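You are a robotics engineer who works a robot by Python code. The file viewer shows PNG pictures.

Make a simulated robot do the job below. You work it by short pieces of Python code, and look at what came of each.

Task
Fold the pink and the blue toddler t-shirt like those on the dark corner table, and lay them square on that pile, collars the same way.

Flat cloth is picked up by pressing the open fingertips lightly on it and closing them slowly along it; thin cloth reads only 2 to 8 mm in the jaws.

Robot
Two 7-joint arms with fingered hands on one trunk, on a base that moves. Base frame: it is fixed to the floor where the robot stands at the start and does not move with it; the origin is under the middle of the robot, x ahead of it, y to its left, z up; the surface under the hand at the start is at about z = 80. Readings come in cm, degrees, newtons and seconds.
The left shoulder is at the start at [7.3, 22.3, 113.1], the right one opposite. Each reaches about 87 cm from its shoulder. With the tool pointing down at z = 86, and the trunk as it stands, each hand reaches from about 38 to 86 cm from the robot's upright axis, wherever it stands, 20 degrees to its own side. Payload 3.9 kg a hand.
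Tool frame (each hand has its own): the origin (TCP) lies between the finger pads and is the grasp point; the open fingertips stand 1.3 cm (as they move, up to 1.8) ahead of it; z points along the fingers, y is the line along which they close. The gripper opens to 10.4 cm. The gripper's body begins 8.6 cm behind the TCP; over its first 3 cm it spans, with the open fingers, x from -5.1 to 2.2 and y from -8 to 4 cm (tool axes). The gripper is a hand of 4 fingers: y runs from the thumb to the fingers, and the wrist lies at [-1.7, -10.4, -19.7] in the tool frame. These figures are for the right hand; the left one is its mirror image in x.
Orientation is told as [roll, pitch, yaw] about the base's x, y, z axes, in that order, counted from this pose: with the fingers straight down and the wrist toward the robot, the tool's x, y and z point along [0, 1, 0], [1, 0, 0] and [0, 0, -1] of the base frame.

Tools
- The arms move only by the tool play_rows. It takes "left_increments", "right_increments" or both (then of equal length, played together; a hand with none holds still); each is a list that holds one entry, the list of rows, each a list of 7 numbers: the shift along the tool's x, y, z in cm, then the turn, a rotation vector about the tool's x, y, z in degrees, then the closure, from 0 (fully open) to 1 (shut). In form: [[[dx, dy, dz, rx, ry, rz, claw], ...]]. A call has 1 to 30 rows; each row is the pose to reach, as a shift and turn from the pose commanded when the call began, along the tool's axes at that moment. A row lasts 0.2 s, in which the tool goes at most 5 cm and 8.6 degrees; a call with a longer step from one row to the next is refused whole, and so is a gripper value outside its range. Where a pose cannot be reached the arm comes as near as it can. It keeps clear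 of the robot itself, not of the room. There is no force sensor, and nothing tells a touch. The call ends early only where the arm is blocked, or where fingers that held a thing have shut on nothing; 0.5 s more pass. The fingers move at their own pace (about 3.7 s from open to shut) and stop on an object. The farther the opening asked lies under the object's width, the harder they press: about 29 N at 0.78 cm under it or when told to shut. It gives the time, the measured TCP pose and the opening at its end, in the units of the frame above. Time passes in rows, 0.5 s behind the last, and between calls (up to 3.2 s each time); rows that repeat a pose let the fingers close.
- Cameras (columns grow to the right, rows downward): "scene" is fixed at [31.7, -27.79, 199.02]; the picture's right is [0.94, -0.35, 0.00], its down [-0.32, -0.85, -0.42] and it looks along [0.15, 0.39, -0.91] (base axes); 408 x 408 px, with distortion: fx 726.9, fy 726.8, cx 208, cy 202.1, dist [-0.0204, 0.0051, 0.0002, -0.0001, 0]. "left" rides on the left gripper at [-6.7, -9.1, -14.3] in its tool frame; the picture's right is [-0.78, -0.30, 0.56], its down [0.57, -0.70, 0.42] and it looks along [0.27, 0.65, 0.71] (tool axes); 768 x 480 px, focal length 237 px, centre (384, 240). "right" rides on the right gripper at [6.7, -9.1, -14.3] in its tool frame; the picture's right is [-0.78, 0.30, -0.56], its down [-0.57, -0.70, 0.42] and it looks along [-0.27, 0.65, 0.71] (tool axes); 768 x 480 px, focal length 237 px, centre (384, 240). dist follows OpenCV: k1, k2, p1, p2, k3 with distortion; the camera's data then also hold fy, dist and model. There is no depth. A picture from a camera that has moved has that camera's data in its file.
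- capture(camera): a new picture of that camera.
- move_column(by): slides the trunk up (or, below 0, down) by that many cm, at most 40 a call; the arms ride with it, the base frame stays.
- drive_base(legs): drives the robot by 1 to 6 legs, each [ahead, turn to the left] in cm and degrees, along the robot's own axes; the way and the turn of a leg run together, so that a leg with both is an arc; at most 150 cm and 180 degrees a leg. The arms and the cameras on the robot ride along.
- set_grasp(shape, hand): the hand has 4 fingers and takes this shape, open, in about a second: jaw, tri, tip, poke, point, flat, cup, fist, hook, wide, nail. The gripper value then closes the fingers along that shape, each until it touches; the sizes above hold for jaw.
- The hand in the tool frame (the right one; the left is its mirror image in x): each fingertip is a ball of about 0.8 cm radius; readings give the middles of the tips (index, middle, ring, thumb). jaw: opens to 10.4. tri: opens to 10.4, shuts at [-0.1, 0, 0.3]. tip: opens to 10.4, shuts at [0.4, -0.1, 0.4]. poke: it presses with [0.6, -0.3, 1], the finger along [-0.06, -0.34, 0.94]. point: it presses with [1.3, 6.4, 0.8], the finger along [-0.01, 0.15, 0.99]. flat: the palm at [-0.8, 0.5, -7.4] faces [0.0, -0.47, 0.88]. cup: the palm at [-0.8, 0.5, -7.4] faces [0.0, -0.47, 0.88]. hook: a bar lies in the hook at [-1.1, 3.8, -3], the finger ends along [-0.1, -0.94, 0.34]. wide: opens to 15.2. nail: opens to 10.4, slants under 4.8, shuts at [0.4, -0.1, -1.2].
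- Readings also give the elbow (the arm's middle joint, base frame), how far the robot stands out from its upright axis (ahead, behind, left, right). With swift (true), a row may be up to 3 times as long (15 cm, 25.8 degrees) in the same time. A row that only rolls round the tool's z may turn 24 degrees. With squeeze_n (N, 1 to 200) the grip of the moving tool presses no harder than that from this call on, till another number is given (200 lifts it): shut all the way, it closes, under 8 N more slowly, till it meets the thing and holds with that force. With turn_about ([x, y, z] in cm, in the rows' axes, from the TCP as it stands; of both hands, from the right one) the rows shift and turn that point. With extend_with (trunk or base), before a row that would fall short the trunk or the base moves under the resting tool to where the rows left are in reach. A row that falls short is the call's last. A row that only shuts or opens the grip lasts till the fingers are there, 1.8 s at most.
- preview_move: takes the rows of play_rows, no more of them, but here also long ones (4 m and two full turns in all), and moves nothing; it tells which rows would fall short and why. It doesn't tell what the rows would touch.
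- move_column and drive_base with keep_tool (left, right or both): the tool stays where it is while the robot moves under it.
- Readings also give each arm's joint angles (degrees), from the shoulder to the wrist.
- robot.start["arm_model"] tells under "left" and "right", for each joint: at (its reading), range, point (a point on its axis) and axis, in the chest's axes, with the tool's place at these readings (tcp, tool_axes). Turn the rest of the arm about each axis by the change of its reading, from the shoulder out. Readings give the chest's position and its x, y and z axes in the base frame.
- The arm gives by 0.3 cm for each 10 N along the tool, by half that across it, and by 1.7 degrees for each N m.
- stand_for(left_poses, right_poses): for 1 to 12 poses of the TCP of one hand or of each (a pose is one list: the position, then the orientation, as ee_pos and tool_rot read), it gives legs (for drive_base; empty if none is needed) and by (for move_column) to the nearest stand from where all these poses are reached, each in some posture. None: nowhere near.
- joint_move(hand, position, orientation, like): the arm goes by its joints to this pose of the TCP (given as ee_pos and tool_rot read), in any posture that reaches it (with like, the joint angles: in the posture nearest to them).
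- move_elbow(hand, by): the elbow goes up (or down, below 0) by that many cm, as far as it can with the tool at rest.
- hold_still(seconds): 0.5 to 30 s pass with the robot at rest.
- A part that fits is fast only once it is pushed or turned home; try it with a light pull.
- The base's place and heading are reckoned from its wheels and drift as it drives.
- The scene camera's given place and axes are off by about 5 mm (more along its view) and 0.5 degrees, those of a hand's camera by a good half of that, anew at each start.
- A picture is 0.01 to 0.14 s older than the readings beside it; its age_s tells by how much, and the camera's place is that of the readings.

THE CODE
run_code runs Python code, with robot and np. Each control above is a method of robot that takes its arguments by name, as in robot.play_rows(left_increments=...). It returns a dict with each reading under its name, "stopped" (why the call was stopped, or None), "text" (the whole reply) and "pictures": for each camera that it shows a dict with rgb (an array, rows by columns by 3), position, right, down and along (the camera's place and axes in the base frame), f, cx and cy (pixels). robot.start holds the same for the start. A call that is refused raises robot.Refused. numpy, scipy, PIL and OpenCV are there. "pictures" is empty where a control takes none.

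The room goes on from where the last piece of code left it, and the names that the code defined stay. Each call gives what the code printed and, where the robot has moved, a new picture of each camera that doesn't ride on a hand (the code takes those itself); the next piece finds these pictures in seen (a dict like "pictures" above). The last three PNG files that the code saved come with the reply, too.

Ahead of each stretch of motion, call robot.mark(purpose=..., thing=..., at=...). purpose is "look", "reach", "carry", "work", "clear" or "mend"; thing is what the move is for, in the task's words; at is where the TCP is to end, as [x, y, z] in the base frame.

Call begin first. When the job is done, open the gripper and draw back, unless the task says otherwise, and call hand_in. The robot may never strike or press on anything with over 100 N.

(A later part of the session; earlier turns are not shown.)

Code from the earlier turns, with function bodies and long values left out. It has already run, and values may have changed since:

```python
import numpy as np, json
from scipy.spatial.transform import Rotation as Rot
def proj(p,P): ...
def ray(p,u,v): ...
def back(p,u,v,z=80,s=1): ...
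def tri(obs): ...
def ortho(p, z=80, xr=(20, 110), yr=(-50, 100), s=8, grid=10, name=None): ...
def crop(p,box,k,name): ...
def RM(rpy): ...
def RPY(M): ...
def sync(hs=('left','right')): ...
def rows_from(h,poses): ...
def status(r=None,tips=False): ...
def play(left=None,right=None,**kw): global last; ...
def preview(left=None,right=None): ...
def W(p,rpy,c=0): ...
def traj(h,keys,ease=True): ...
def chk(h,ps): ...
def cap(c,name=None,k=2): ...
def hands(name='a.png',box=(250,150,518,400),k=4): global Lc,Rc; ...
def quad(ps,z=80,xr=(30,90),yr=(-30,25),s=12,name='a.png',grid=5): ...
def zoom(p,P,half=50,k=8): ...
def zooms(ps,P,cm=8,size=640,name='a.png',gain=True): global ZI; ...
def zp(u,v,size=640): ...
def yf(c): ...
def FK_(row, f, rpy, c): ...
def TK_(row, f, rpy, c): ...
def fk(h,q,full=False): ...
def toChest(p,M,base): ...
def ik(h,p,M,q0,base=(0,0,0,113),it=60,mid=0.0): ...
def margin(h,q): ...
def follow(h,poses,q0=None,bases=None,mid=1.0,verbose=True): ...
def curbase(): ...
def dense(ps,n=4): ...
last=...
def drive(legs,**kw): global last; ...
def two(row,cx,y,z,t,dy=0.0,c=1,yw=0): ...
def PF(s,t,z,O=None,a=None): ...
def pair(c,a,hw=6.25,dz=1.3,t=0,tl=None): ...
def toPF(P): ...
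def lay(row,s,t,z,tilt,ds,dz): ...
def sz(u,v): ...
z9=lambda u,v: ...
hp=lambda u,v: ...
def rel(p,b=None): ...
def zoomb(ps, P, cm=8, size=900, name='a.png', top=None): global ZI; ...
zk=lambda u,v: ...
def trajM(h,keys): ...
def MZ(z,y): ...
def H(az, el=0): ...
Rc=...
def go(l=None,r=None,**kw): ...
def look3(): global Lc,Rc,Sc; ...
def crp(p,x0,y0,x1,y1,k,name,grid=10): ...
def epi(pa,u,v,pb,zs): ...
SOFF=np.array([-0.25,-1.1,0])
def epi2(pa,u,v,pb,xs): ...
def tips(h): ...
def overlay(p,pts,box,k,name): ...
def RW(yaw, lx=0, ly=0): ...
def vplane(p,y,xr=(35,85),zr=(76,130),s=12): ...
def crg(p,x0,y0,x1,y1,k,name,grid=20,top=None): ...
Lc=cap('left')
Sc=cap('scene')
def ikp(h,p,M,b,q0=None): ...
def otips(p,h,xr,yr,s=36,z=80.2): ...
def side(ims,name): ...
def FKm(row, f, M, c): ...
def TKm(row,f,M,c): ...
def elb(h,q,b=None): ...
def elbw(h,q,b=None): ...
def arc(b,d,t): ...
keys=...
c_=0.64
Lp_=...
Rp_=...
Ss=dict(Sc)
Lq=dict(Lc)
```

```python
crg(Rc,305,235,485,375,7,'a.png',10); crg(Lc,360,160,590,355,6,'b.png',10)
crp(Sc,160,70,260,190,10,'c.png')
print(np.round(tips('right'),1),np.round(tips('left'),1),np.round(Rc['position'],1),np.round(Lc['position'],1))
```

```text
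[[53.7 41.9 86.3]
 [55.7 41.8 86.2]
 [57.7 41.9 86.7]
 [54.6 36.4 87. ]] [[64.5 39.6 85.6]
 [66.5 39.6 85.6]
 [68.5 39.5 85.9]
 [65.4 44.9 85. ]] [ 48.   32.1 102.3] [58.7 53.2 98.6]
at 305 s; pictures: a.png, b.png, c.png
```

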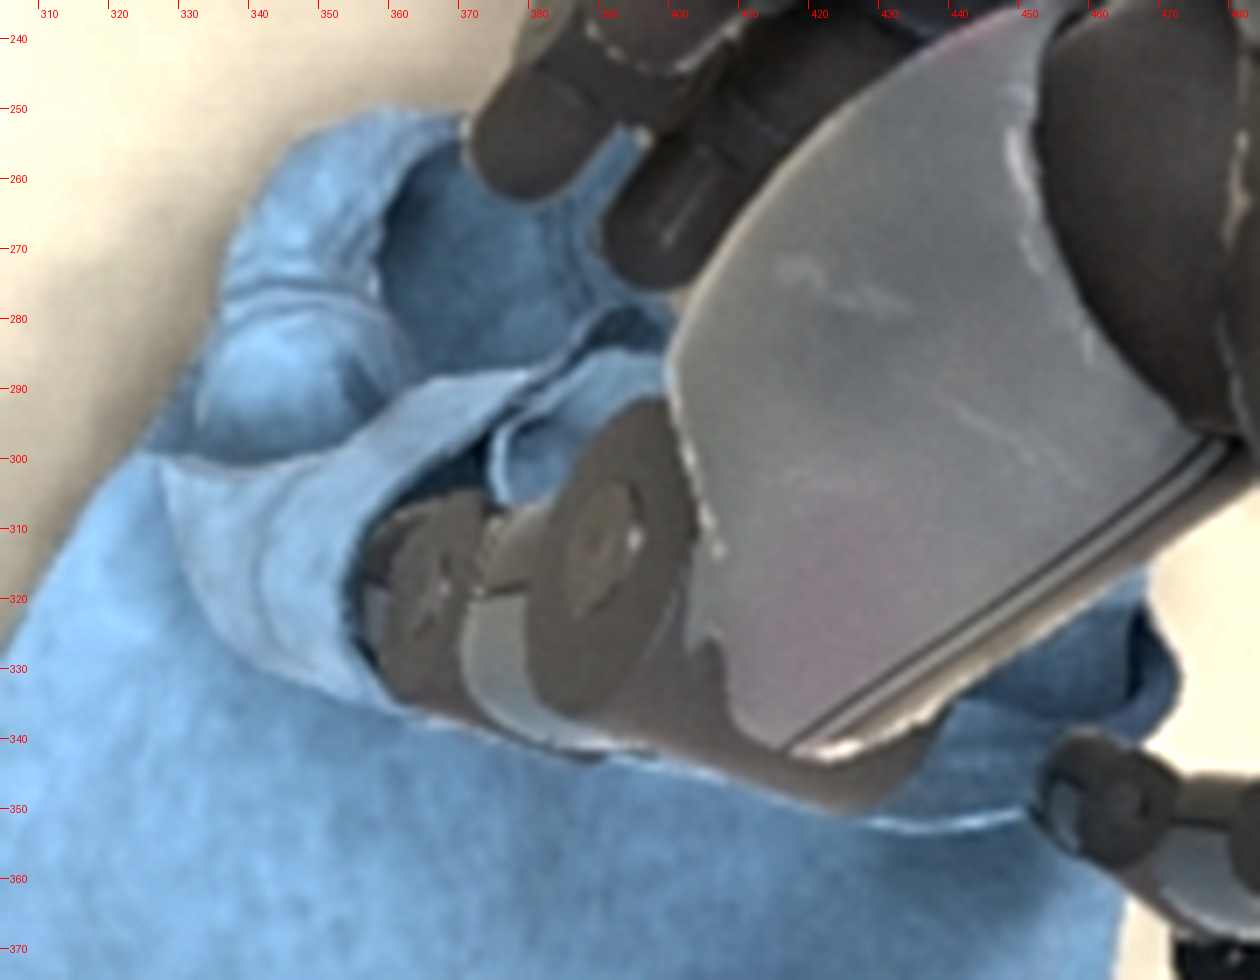

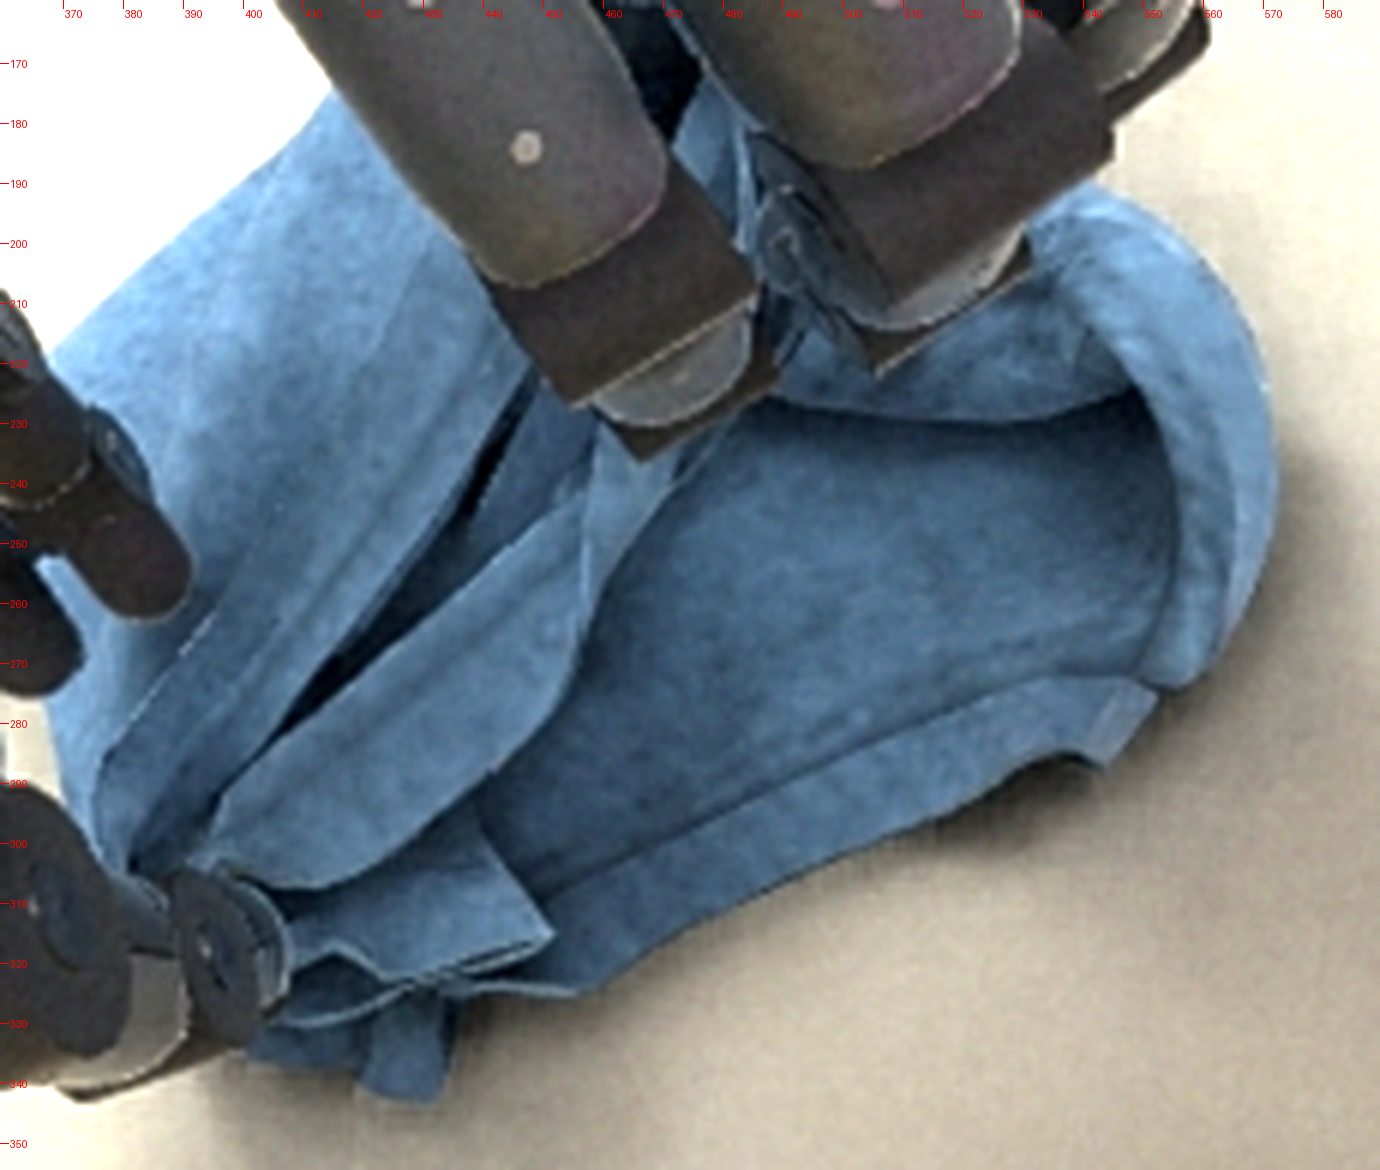

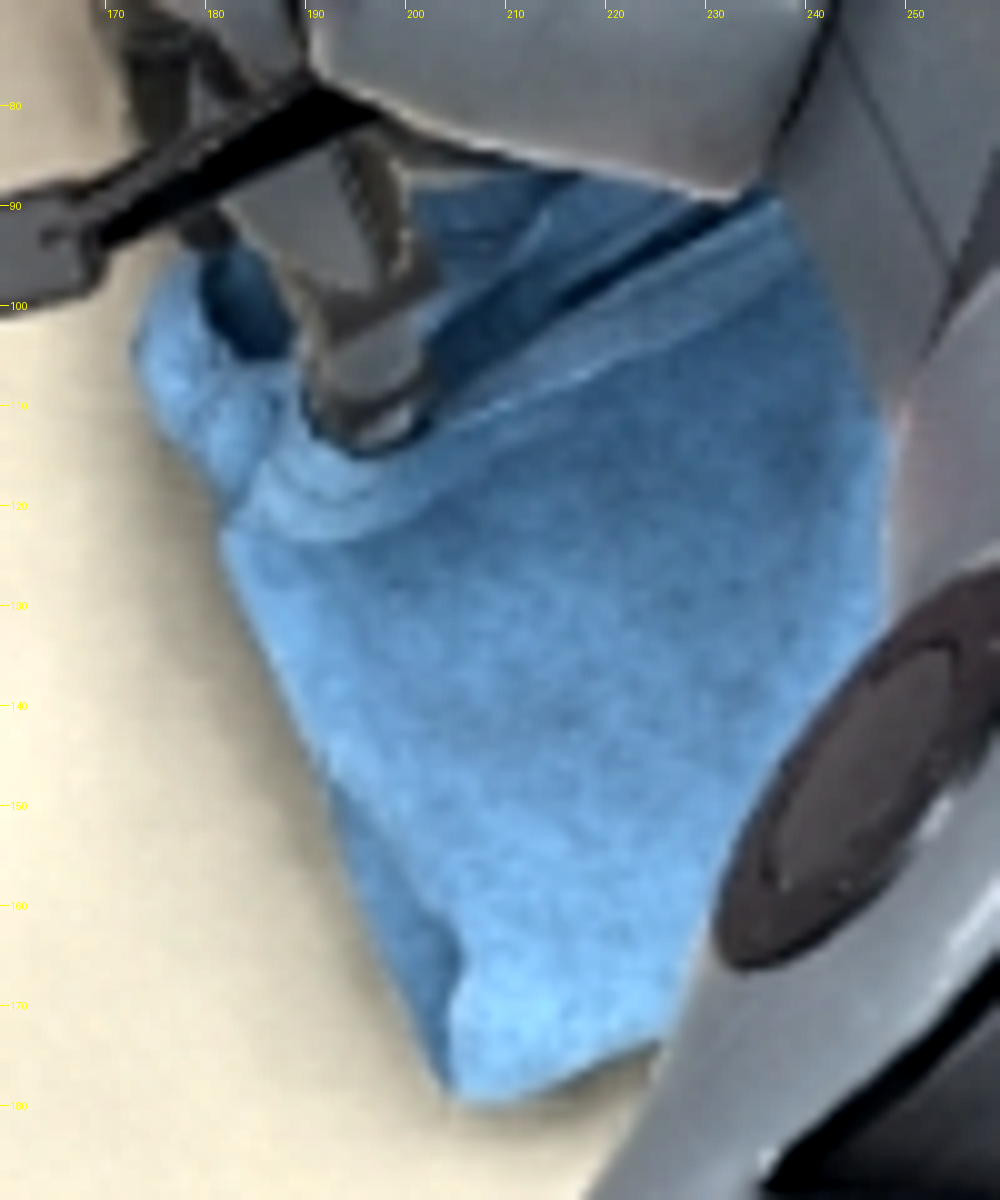

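```python
Rp_=trajM('right',[TKm(3,(54.6,39.0,87.3),RW(90,0,6),c_),TKm(7,(54.6,40.3,90.0),RW(90,0,4),c_),TKm(10,(54.6,36.5,89.6),RW(90,0,2),c_)])
go(None,Rp_)
look3()
crg(Rc,290,225,470,385,7,'a.png',10); crg(Lc,360,160,590,355,6,'b.png',10)
crp(Sc,160,70,260,190,10,'c.png')
```

```text
left pos [65.4, 42.19, 85.61] cmd [65.4  42.21 85.6 ] rot [-0.1, -7.9, -90.1] gap 3.67 c 0.64 J [50.2, 33.7, -23.2, 68.1, 93.3, -100.0, -77.6]
right pos [54.66, 39.22, 89.85] cmd [54.6  39.19 89.81] rot [0.0, 1.9, 89.9] gap 3.51 c 0.64 J [118.4, 26.3, -124.6, 88.3, -21.4, 17.3, 143.6]
t 307.6 stopped None chest [13.11, 7.75, 112.92] base [12.89, 7.93, 19.1]
at 308 s; pictures: scene, a.png, b.png, c.png
```

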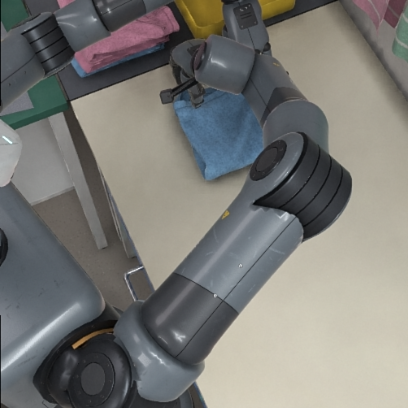

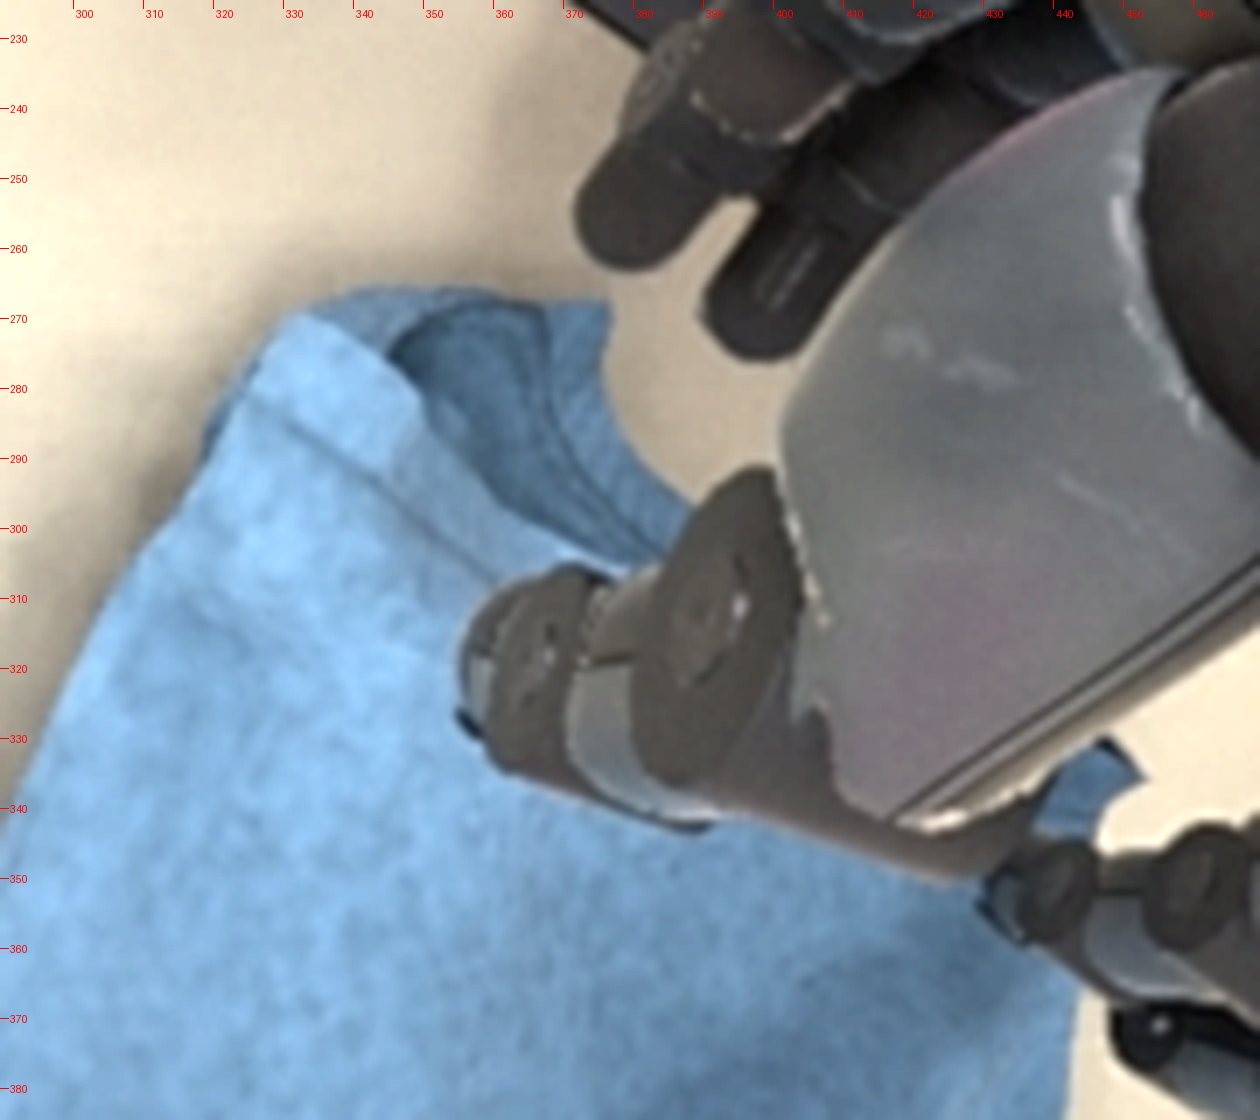

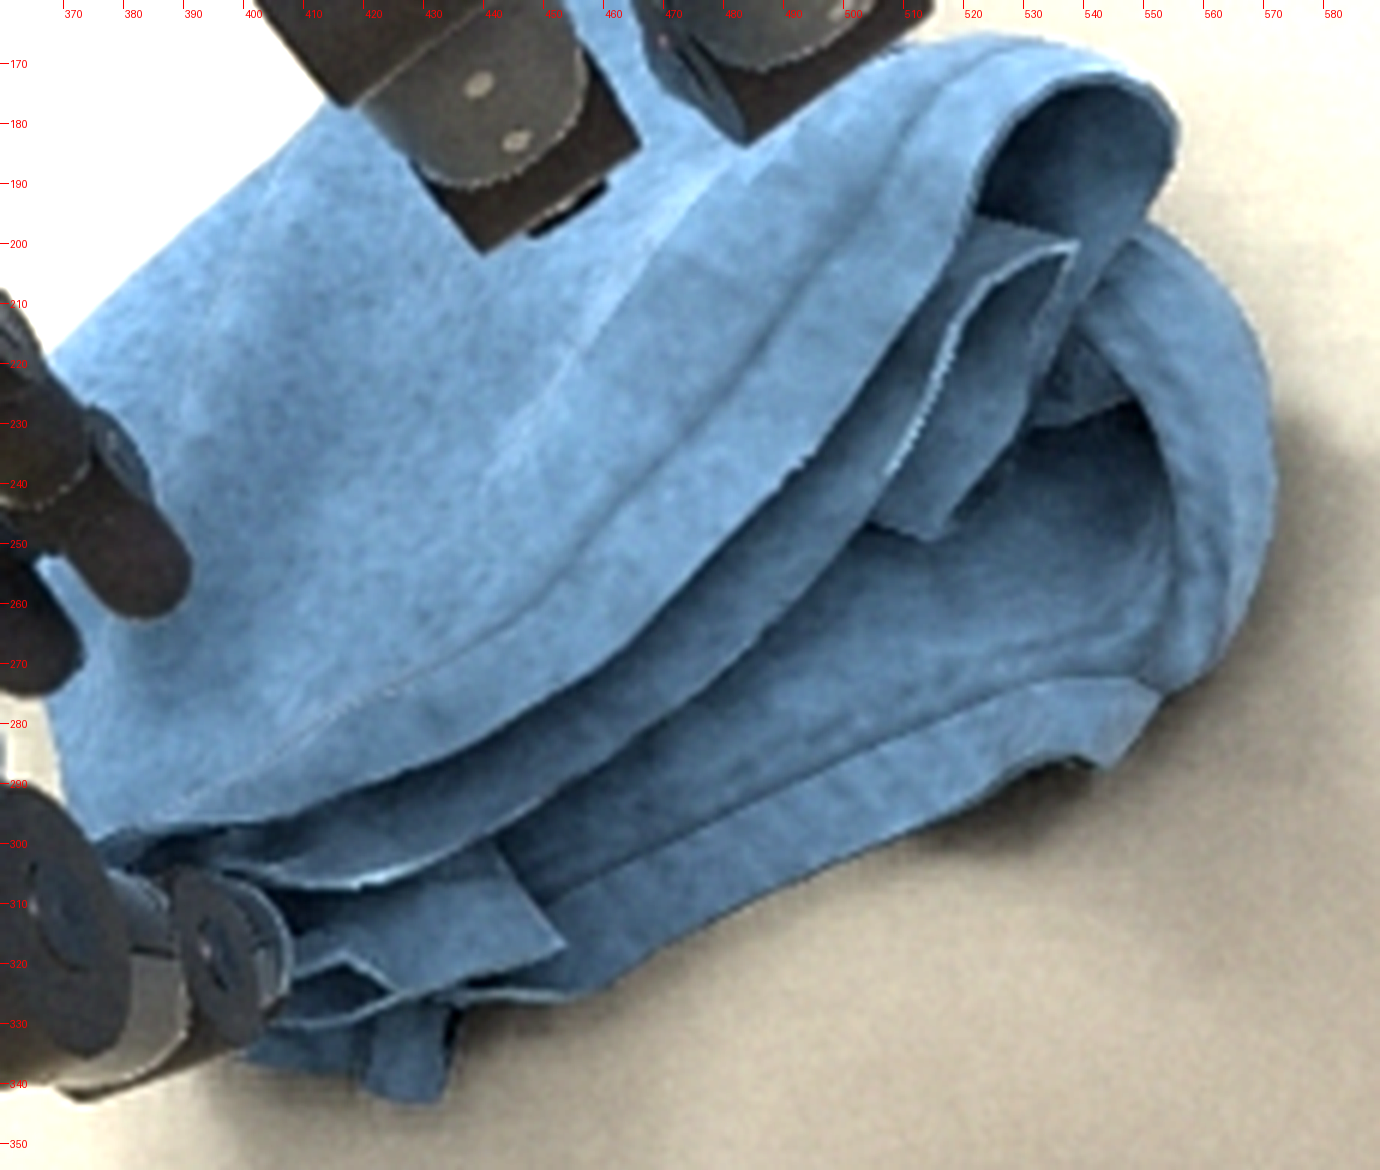

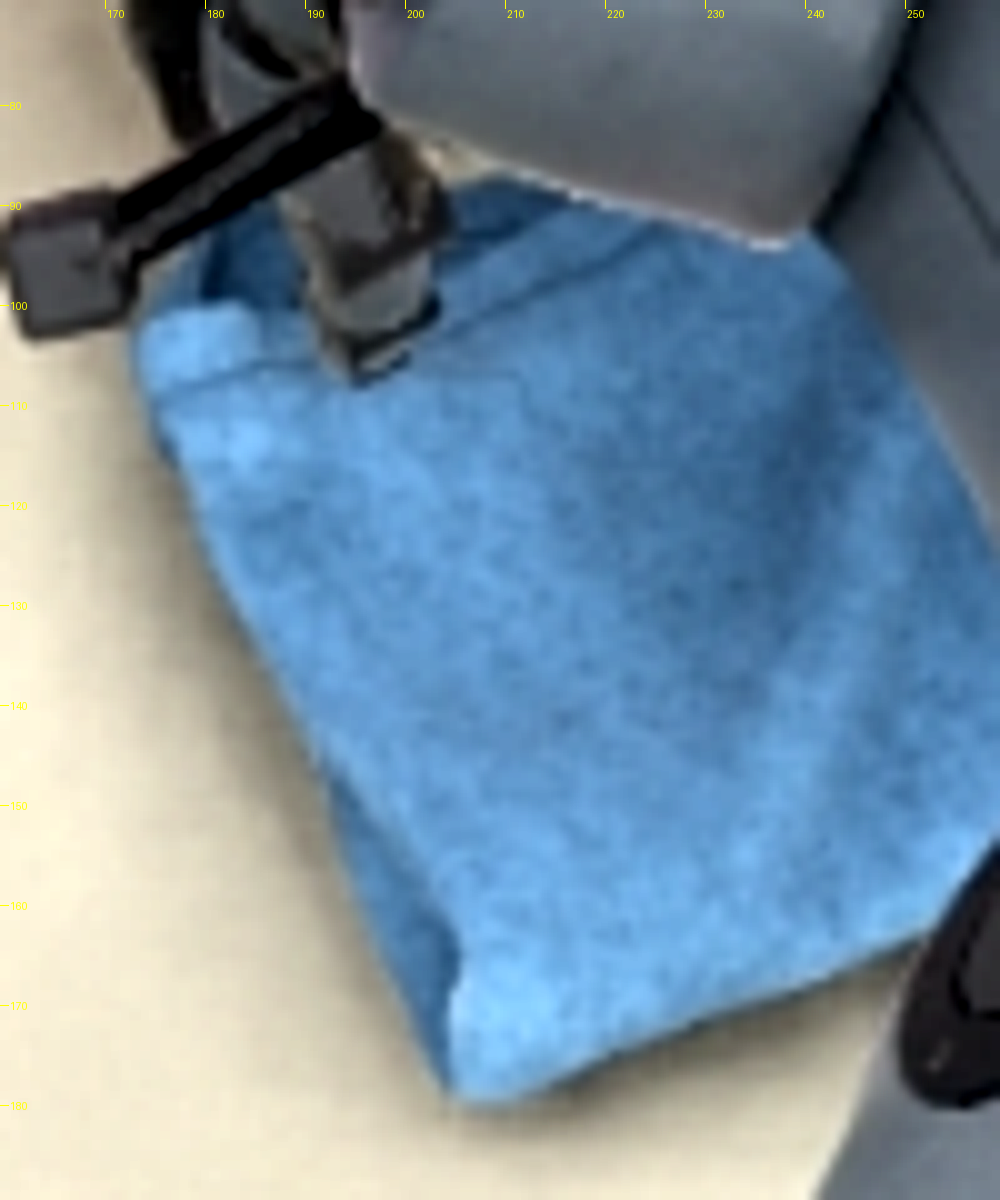

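```python
Lq=dict(Lc); Lq['cx']=Lc['cx']-4; Lq['cy']=Lc['cy']-3
Ss=dict(Sc); Ss['position']=np.array(Sc['position'])+SOFF
for nm_,(a_,b_) in dict(tipB=((543,287),(376,268)),neckB=((552,275),(367,269)),hemB=((553,177),(331,271)),hemBtop=((528,178),(346,279)),rim=((572,240),(345,266))).items():
    print(nm_,tri([(Lq,*a_),(Rc,*b_)]))
for nm_,(u_,v_) in dict(tipA=(430,343),shA=(402,337),flapA=(453,317),flapA2=(410,330),backhem=(410,307),fronthem=(400,297),fronthemM=(463,266),neck=(490,308),shB=(563,266),shB2=(571,245),hemB=(553,177),flapB=(515,249)).items():
    print(nm_,[np.round(back(Lq,u_,v_,z_),1).tolist() for z_ in (80.5,82,83.5,85)])
for nm_,(u_,v_) in dict(tipB=(376,268),sh1=(355,266),sh2=(340,267),hem=(331,270),hem2=(350,286),hem3=(370,303)).items():
    print('R',nm_,[np.round(back(Rc,u_,v_,z_),1).tolist() for z_ in (80.5,82,83.5,85)])
print([np.round(back(Ss,u_,v_,81.5),1) for u_,v_ in ((205,179.5),(252,163),(174,102))])
side([otips(Lq,'left',(49,73),(30,50),z=81.5,s=32),otips(Rc,'right',(49,73),(24,50),z=81.5,s=32)],'a.png')
```

```text
tipB (array([56.65899629, 46.0370353 , 81.11411806]), [np.float64(0.25), np.float64(0.25)])
neckB (array([55.73097896, 45.46130421, 80.73800299]), [np.float64(0.3), np.float64(0.3)])
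hemB (array([51.63243861, 41.1103472 , 83.67386245]), [np.float64(0.15), np.float64(0.15)])
hemBtop (array([53.0256211 , 40.76460849, 84.6518337 ]), [np.float64(0.18), np.float64(0.18)])
rim (array([53.19845012, 44.11148626, 80.7660053 ]), [np.float64(0.25), np.float64(0.25)])
tipA [[65.3, 45.6, 80.5], [64.8, 46.2, 82.0], [64.2, 46.8, 83.5], [63.7, 47.5, 85.0]]
shA [[67.5, 44.0, 80.5], [66.7, 44.8, 82.0], [66.0, 45.5, 83.5], [65.3, 46.3, 85.0]]
flapA [[62.7, 44.7, 80.5], [62.4, 45.4, 82.0], [62.1, 46.1, 83.5], [61.7, 46.8, 85.0]]
flapA2 [[66.6, 43.8, 80.5], [65.9, 44.6, 82.0], [65.3, 45.4, 83.5], [64.6, 46.2, 85.0]]
backhem [[65.8, 42.0, 80.5], [65.3, 42.9, 82.0], [64.7, 43.8, 83.5], [64.1, 44.8, 85.0]]
fronthem [[66.4, 40.5, 80.5], [65.8, 41.6, 82.0], [65.2, 42.6, 83.5], [64.5, 43.7, 85.0]]
fronthemM [[60.0, 41.3, 80.5], [59.9, 42.3, 82.0], [59.8, 43.3, 83.5], [59.7, 44.2, 85.0]]
neck [[60.0, 45.4, 80.5], [59.9, 46.1, 82.0], [59.8, 46.7, 83.5], [59.7, 47.4, 85.0]]
shB [[54.5, 45.3, 80.5], [54.9, 46.0, 82.0], [55.2, 46.6, 83.5], [55.6, 47.3, 85.0]]
shB2 [[53.2, 44.4, 80.5], [53.6, 45.1, 82.0], [54.1, 45.8, 83.5], [54.6, 46.5, 85.0]]
hemB [[49.9, 38.6, 80.5], [50.7, 39.8, 82.0], [51.4, 41.0, 83.5], [52.1, 42.2, 85.0]]
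flapB [[56.0, 42.4, 80.5], [56.2, 43.3, 82.0], [56.4, 44.2, 83.5], [56.7, 45.1, 85.0]]
R tipB [[57.1, 46.3, 80.5], [56.5, 45.4, 82.0], [56.0, 44.4, 83.5], [55.4, 43.4, 85.0]]
R sh1 [[54.6, 44.9, 80.5], [54.1, 44.0, 82.0], [53.7, 43.1, 83.5], [53.3, 42.2, 85.0]]
R sh2 [[53.0, 43.7, 80.5], [52.7, 42.9, 82.0], [52.4, 42.0, 83.5], [52.1, 41.2, 85.0]]
R hem [[52.3, 42.7, 80.5], [52.0, 42.0, 82.0], [51.7, 41.2, 83.5], [51.5, 40.5, 85.0]]
R hem2 [[55.1, 42.4, 80.5], [54.6, 41.6, 82.0], [54.2, 40.9, 83.5], [53.7, 40.1, 85.0]]
R hem3 [[58.1, 41.9, 80.5], [57.5, 41.2, 82.0], [56.9, 40.5, 83.5], [56.2, 39.8, 85.0]]
[array([51.6, 26.1, 81.5]), array([60.8, 26.3, 81.5]), array([51.9, 43.6, 81.5])]
at 308 s; pictures: a.png
```

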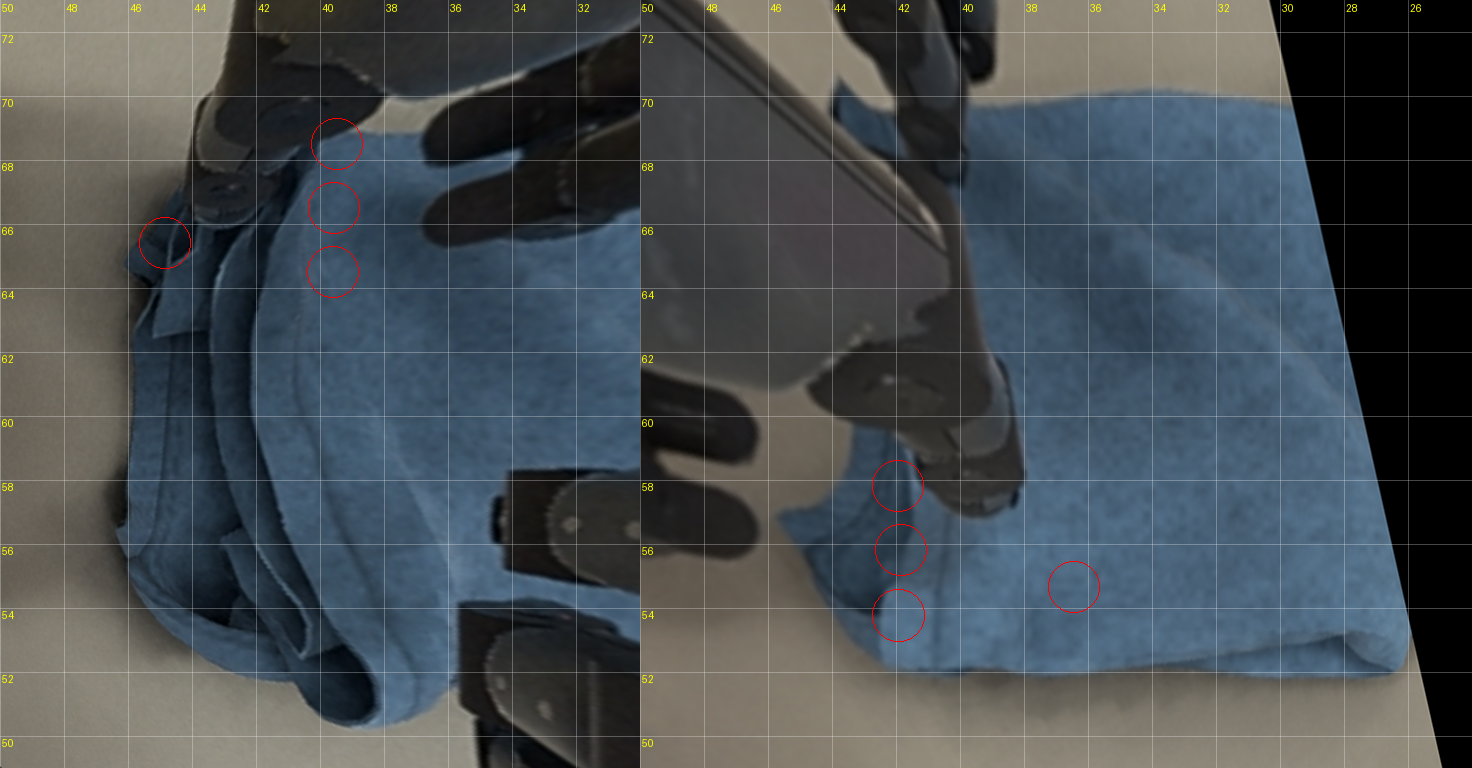

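```python
Lp_=trajM('left',[TKm(3,(65.6,45.1,85.2),RW(-90,0,10),0.64),TKm(6,(65.6,45.1,83.0),RW(-90,0,11),0.64),TKm(9,(65.6,45.1,80.35),RW(-90,0,11),0.64),TKm(10,(65.6,45.05,80.3),RW(-90,0,11),0.645),TKm(18,(65.6,43.0,80.3),RW(-90,0,19),0.87),TKm(21,(65.6,42.4,80.5),RW(-90,0,20),1.0),TKm(23,(65.6,42.4,80.55),RW(-90,0,20),1.0),(28,(65.6,41.0,86.0),RW(-90,0,14),1.0)])
Rp_=trajM('right',[FKm(3,(54.6,44.0,87.0),RW(90,0,7),0.59),FKm(6,(54.6,44.4,83.0),RW(90,0,10),0.58),FKm(9,(54.6,44.4,80.35),RW(90,0,11),0.58),FKm(10,(54.6,44.35,80.3),RW(90,0,11),0.59),FKm(18,(54.6,42.0,80.3),RW(90,0,19),0.86),FKm(21,(54.6,41.4,80.5),RW(90,0,20),1.0),FKm(23,(54.6,41.4,80.55),RW(90,0,20),1.0),(28,(54.6,40.0,86.0),RW(90,0,14),1.0)])
print(chk('left',Lp_),chk('right',Rp_))
for ps_ in (Lp_,Rp_): print([(np.round((p_+M_@np.array([0,-yf(c2),0.3]))[1:],1).tolist(),np.round((p_+M_@np.array([0,yf(c2),0.38]))[1:],1).tolist()) for p_,M_,c2 in ps_[8:22:2]])
go(Lp_,Rp_)
look3()
print(last['left_fingertips'],last['right_fingertips'])
```

```text
(np.float64(1.45), np.float64(1.78)) (np.float64(1.43), np.float64(2.13))
[([45.1, 80.4], [39.8, 81.3]), ([44.9, 80.3], [39.8, 81.2]), ([44.4, 80.2], [39.8, 81.3]), ([43.8, 80.2], [39.8, 81.3]), ([43.2, 80.3], [40.0, 81.2]), ([42.8, 80.4], [40.4, 81.1]), ([42.4, 80.5], [40.8, 81.0])]
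[([38.5, 81.6], [44.4, 80.4]), ([38.6, 81.5], [44.2, 80.3]), ([38.7, 81.5], [43.7, 80.2]), ([38.7, 81.5], [42.9, 80.2]), ([38.9, 81.4], [42.2, 80.3]), ([39.4, 81.3], [41.8, 80.4]), ([39.8, 81.2], [41.4, 80.5])]
left pos [65.6, 40.97, 85.99] cmd [65.6 41.  86. ] rot [0.0, -13.8, -89.9] gap 0.87 c 1.0 J [49.9, 31.8, -20.3, 65.5, 95.9, -100.7, -78.5]
right pos [54.62, 40.01, 85.96] cmd [54.6 40.  86. ] rot [0.2, 14.2, 89.8] gap 0.53 c 1.0 J [119.5, 12.7, -130.4, 74.8, -17.0, 29.3, 146.9]
t 314.0 stopped None chest [13.11, 7.76, 112.92] base [12.89, 7.93, 19.1]
[[-0.77, 1.37, 0.44], [1.06, 1.3, 0.42], [2.99, 0.68, 0.08], [-0.07, -0.57, 0.09]] [[0.71, 1.24, 0.38], [-1.11, 1.27, 0.32], [-2.93, 0.41, 0.08], [-0.07, -0.42, 0.1]]
at 314 s; pictures: scene, b.png, c.png, a.png
```

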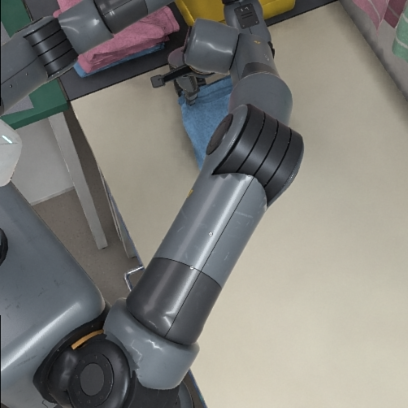

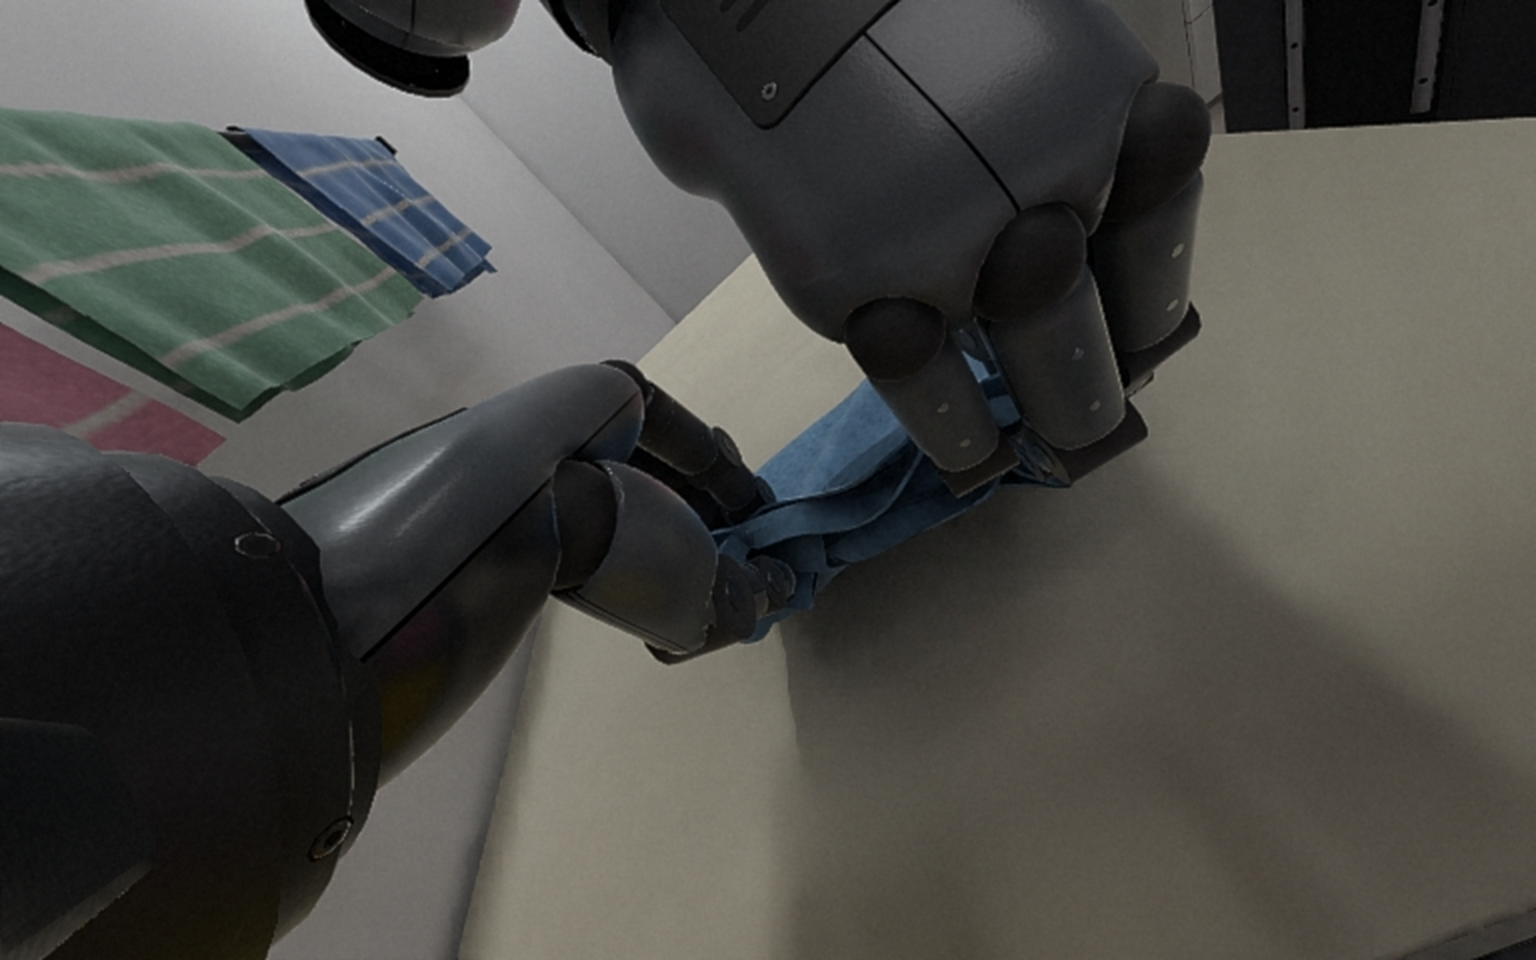

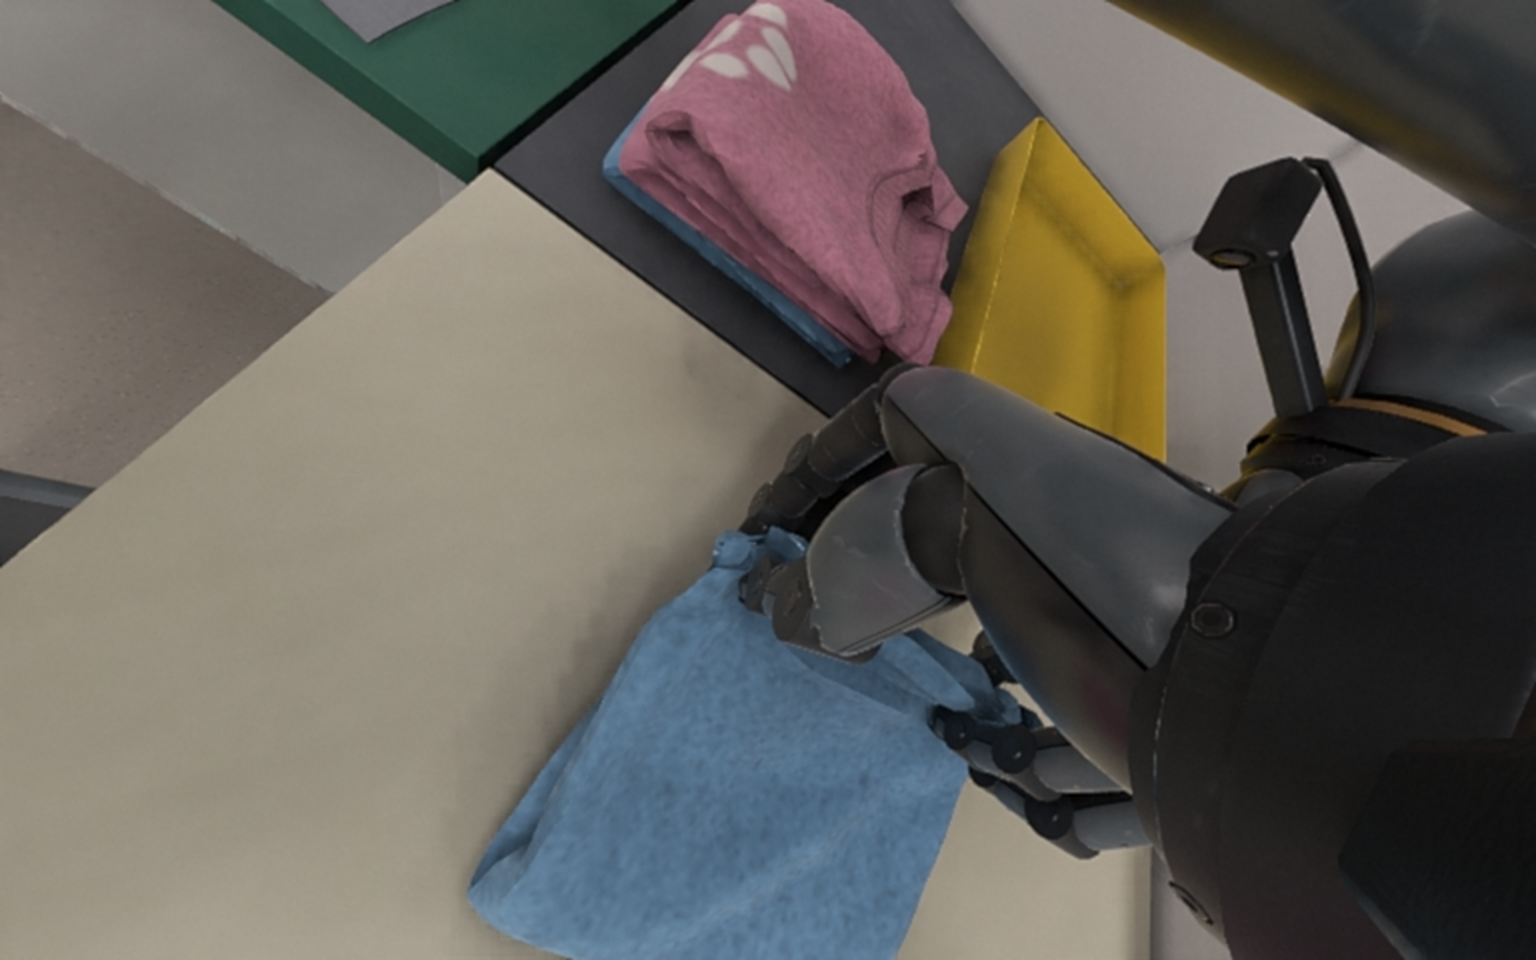

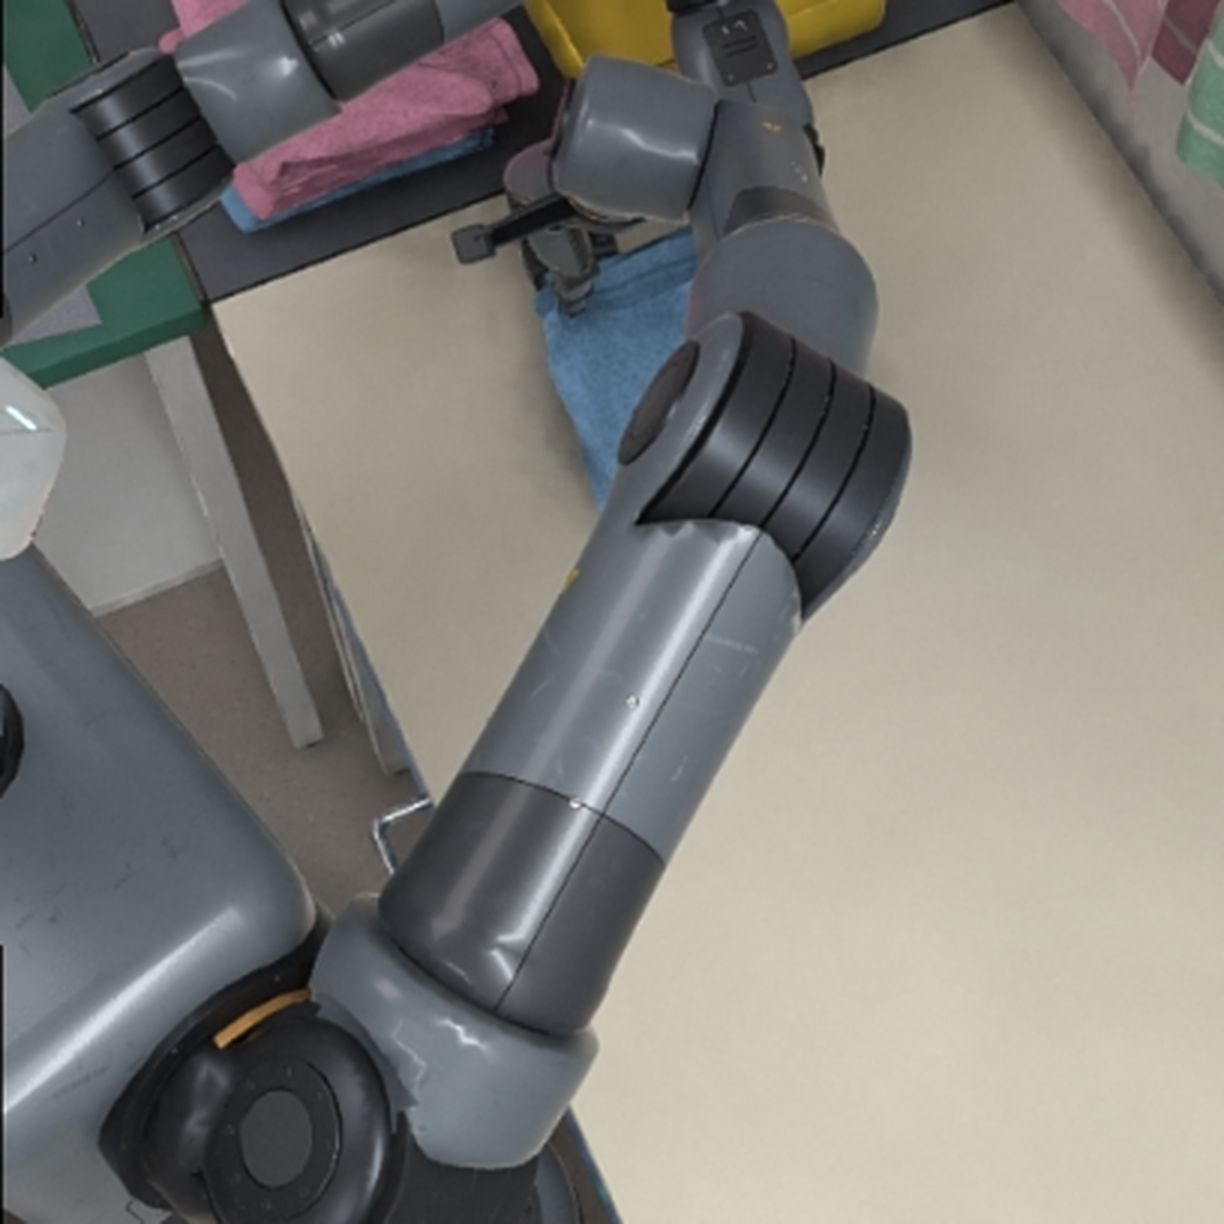

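```python
def pr(row,C,z,a,tau,c=1.0,dy=0.5,dz=0.0,hw=5.5):
    Rz=Rot.from_euler('z',a,degrees=True).as_matrix()
    pl=np.array([C[0],C[1],z-dz])+Rz@np.array([hw,dy,0]); pr_=np.array([C[0],C[1],z+dz])+Rz@np.array([-hw,-dy,0])
    return (row,pl,Rz@RW(-90,0,-tau),c),(row,pr_,Rz@RW(90,0,-tau),c)
def both(ks): return trajM('left',[k_[0] for k_ in ks]),trajM('right',[k_[1] for k_ in ks])
Lp_,Rp_=both([pr(4,(60.1,37.5),92.5,0,-13,dy=.45,dz=.1),pr(8,(59.8,33.5),99.5,2,-7,dy=.3,dz=.2),pr(14,(57,32.3),105,28,4,dy=.15,dz=.3),pr(21,(53.9,32.3),107,61.5,14,dy=0,dz=.3)])
print(chk('left',Lp_),chk('right',Rp_),[round(float(np.linalg.norm(a_[0]-b_[0])),1) for a_,b_ in zip(Lp_,Rp_)])
follow('left',Lp_[2::3]); follow('right',Rp_[2::3]); print(preview(Lp_,Rp_))
b2=arc(arc(curbase(),0,60),14.1,-27); print(b2)
```

```text
(np.float64(2.32), np.float64(6.62)) (np.float64(2.37), np.float64(6.62)) [11.0, 11.0, 11.0, 11.0, 11.0, 11.0, 11.0, 11.0, 11.1, 11.1, 11.1, 11.1, 11.1, 11.0, 10.9, 10.8, 10.7, 10.7, 10.9, 11.0, 11.0]
left [65.6 38.9 90.5] [  0. -13. -90.] J [ 55.  41. -32.  72. 110. -94. -73.] err 0.0 0.0 elb z 104
left [65.5 35.5 96.1] [ -0. -11. -89.] J [ 61.  45. -37.  80. 114. -90. -64.] err 0.0 0.0 elb z 107
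left [ 65.   34.  100.5] [ -0.  -6. -85.] J [ 67.  49. -41.  87. 115. -87. -53.] err 0.0 0.0 elb z 111
left [ 63.2  34.6 103.4] [ -1.  -0. -72.] J [ 69.  58. -43.  98. 111. -81. -35.] err 0.0 0.0 elb z 113
left [ 61.   35.3 105.1] [ -0.   6. -57.] J [ 72.  65. -46. 108. 107. -78. -16.] err 0.0 0.0 elb z 116
left [ 58.1  36.5 106.2] [ -1.  11. -38.] J [ 76.  73. -50. 117. 103. -78.   6.] err 0.0 0.0 elb z 119
left [ 56.5  37.1 106.7] [  0.  14. -28.] J [ 80.  77. -54. 121. 101. -79.  17.] err 0.0 0.0 elb z 120
right [54.6 38.  90.6] [ 0. 13. 90.] J [ 126.   20. -130.   83.  -16.   30.  146.] err 0.0 0.0 elb z 130
right [54.5 35.  96.4] [ 0. 11. 91.] J [ 131.   30. -128.   92.  -18.   31.  145.] err 0.0 0.0 elb z 134
right [ 54.1  32.3 100.9] [ 0.  6. 95.] J [ 130.   43. -123.   99.  -23.   33.  142.] err 0.0 0.0 elb z 135
right [ 52.9  30.5 104. ] [  1.   0. 108.] J [ 121.   52. -111.  101.  -27.   41.  130.] err 0.0 0.0 elb z 132
right [ 52.   29.2 105.7] [  0.  -6. 123.] J [ 110.   55. -100.   99.  -26.   51.  115.] err 0.0 0.0 elb z 128
right [ 51.5  28.  106.8] [  1. -11. 142.] J [102.  52. -92.  91. -23.  67.  99.] err 0.0 0.0 elb z 124
right [ 51.3  27.5 107.3] [  0. -14. 152.] J [ 99.  49. -89.  86. -22.  75.  92.] err 0.0 0.0 elb z 123
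every row is in reach
left fingertips at the last pose, as now bent (base frame): [[57.2, 35.8, 106.0], [58.1, 37.5, 106.0], [58.5, 39.4, 106.5], [56.0, 37.3, 106.9]]
right fingertips at the last pose, as now bent (base frame): [[49.8, 27.4, 107.2], [50.7, 29.1, 107.2], [52.3, 30.4, 107.3], [51.8, 27.4, 107.1]]
(np.float64(18.918837360294276), np.float64(20.464938173725205), np.float64(51.92959982045036), 113)
at 314 s; pictures: scene
```

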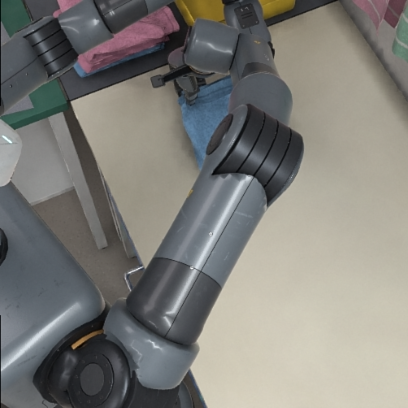

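```python
qL=[80,77,-54,121,101,-79,17]; qR=[99,49,-89,86,-22,75,92]
for s_,z_,tau in ((3,107,14),(4,102,25),(9,97,28),(13,92,30),(15.5,89.5,30),(19,89,10)):
    C_=PF(s_,0,z_); k_=pr(0,C_[:2],z_,94.5,tau,dy=0)
    qL=ikp('left',np.round(k_[0][1],1),k_[0][2],b2,qL); qR=ikp('right',np.round(k_[1][1],1),k_[1][2],b2,qR)
```

```text
left [ 39.5  69.1 107. ] [ 81.  77. -55. 120. 102. -79.  16.] 0.0 0.0
right [ 40.3  58.2 107. ] [ 98.  48. -89.  85. -22.  76.  92.] 0.0 0.0
left [ 40.5  69.2 102. ] [ 83.  68. -63. 113.  99. -84.  17.] 0.0 0.0
right [ 41.3  58.2 102. ] [ 87.  47. -88.  84. -18.  75.  83.] 0.0 0.0
left [45.4 69.6 97. ] [ 84.  56. -70. 103.  94. -82.  17.] 0.0 0.0
right [46.3 58.6 97. ] [ 81.  46. -89.  75. -18.  82.  74.] 0.0 0.0
left [49.4 69.9 92. ] [ 84.  46. -76.  92.  91. -80.  15.] 0.0 0.0
right [50.3 58.9 92. ] [ 77.  42. -92.  63. -17.  88.  67.] 0.0 0.0
left [51.9 70.1 89.5] [ 84.  40. -78.  84.  90. -77.  14.] 0.0 0.0
right [52.8 59.1 89.5] [ 75.  39. -93.  55. -18.  92.  63.] 0.0 0.0
left [55.4 70.4 89. ] [ 77.  47. -76.  95.  79. -58.  19.] 0.0 0.0
right [56.3 59.4 89. ] [ 83.  44. -96.  61. -30.  84.  67.] 0.0 0.0
at 314 s; pictures: none, as the robot has not moved
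```

```python
robot.mark(purpose='carry',thing='folded blue t-shirt, onto the pile',at=[51.9,70.1,89.5])
go(Lp_,Rp_)
look3()
```

```text
left pos [56.63, 37.09, 106.67] cmd [ 56.52  37.13 106.7 ] rot [0.2, 14.0, -28.3] gap 0.32 c 1.0 J [57.7, 58.1, -25.9, 119.7, 86.3, -99.3, 18.4]
right pos [51.38, 27.51, 107.3] cmd [ 51.28  27.47 107.3 ] rot [0.1, -14.2, 151.4] gap 0.3 c 1.0 J [107.9, 49.5, -101.1, 88.2, -11.4, 72.9, 84.8]
t 318.6 stopped None chest [13.13, 7.75, 112.95] base [12.89, 7.93, 19.1]
at 320 s; pictures: scene, b.png, c.png, a.png
```

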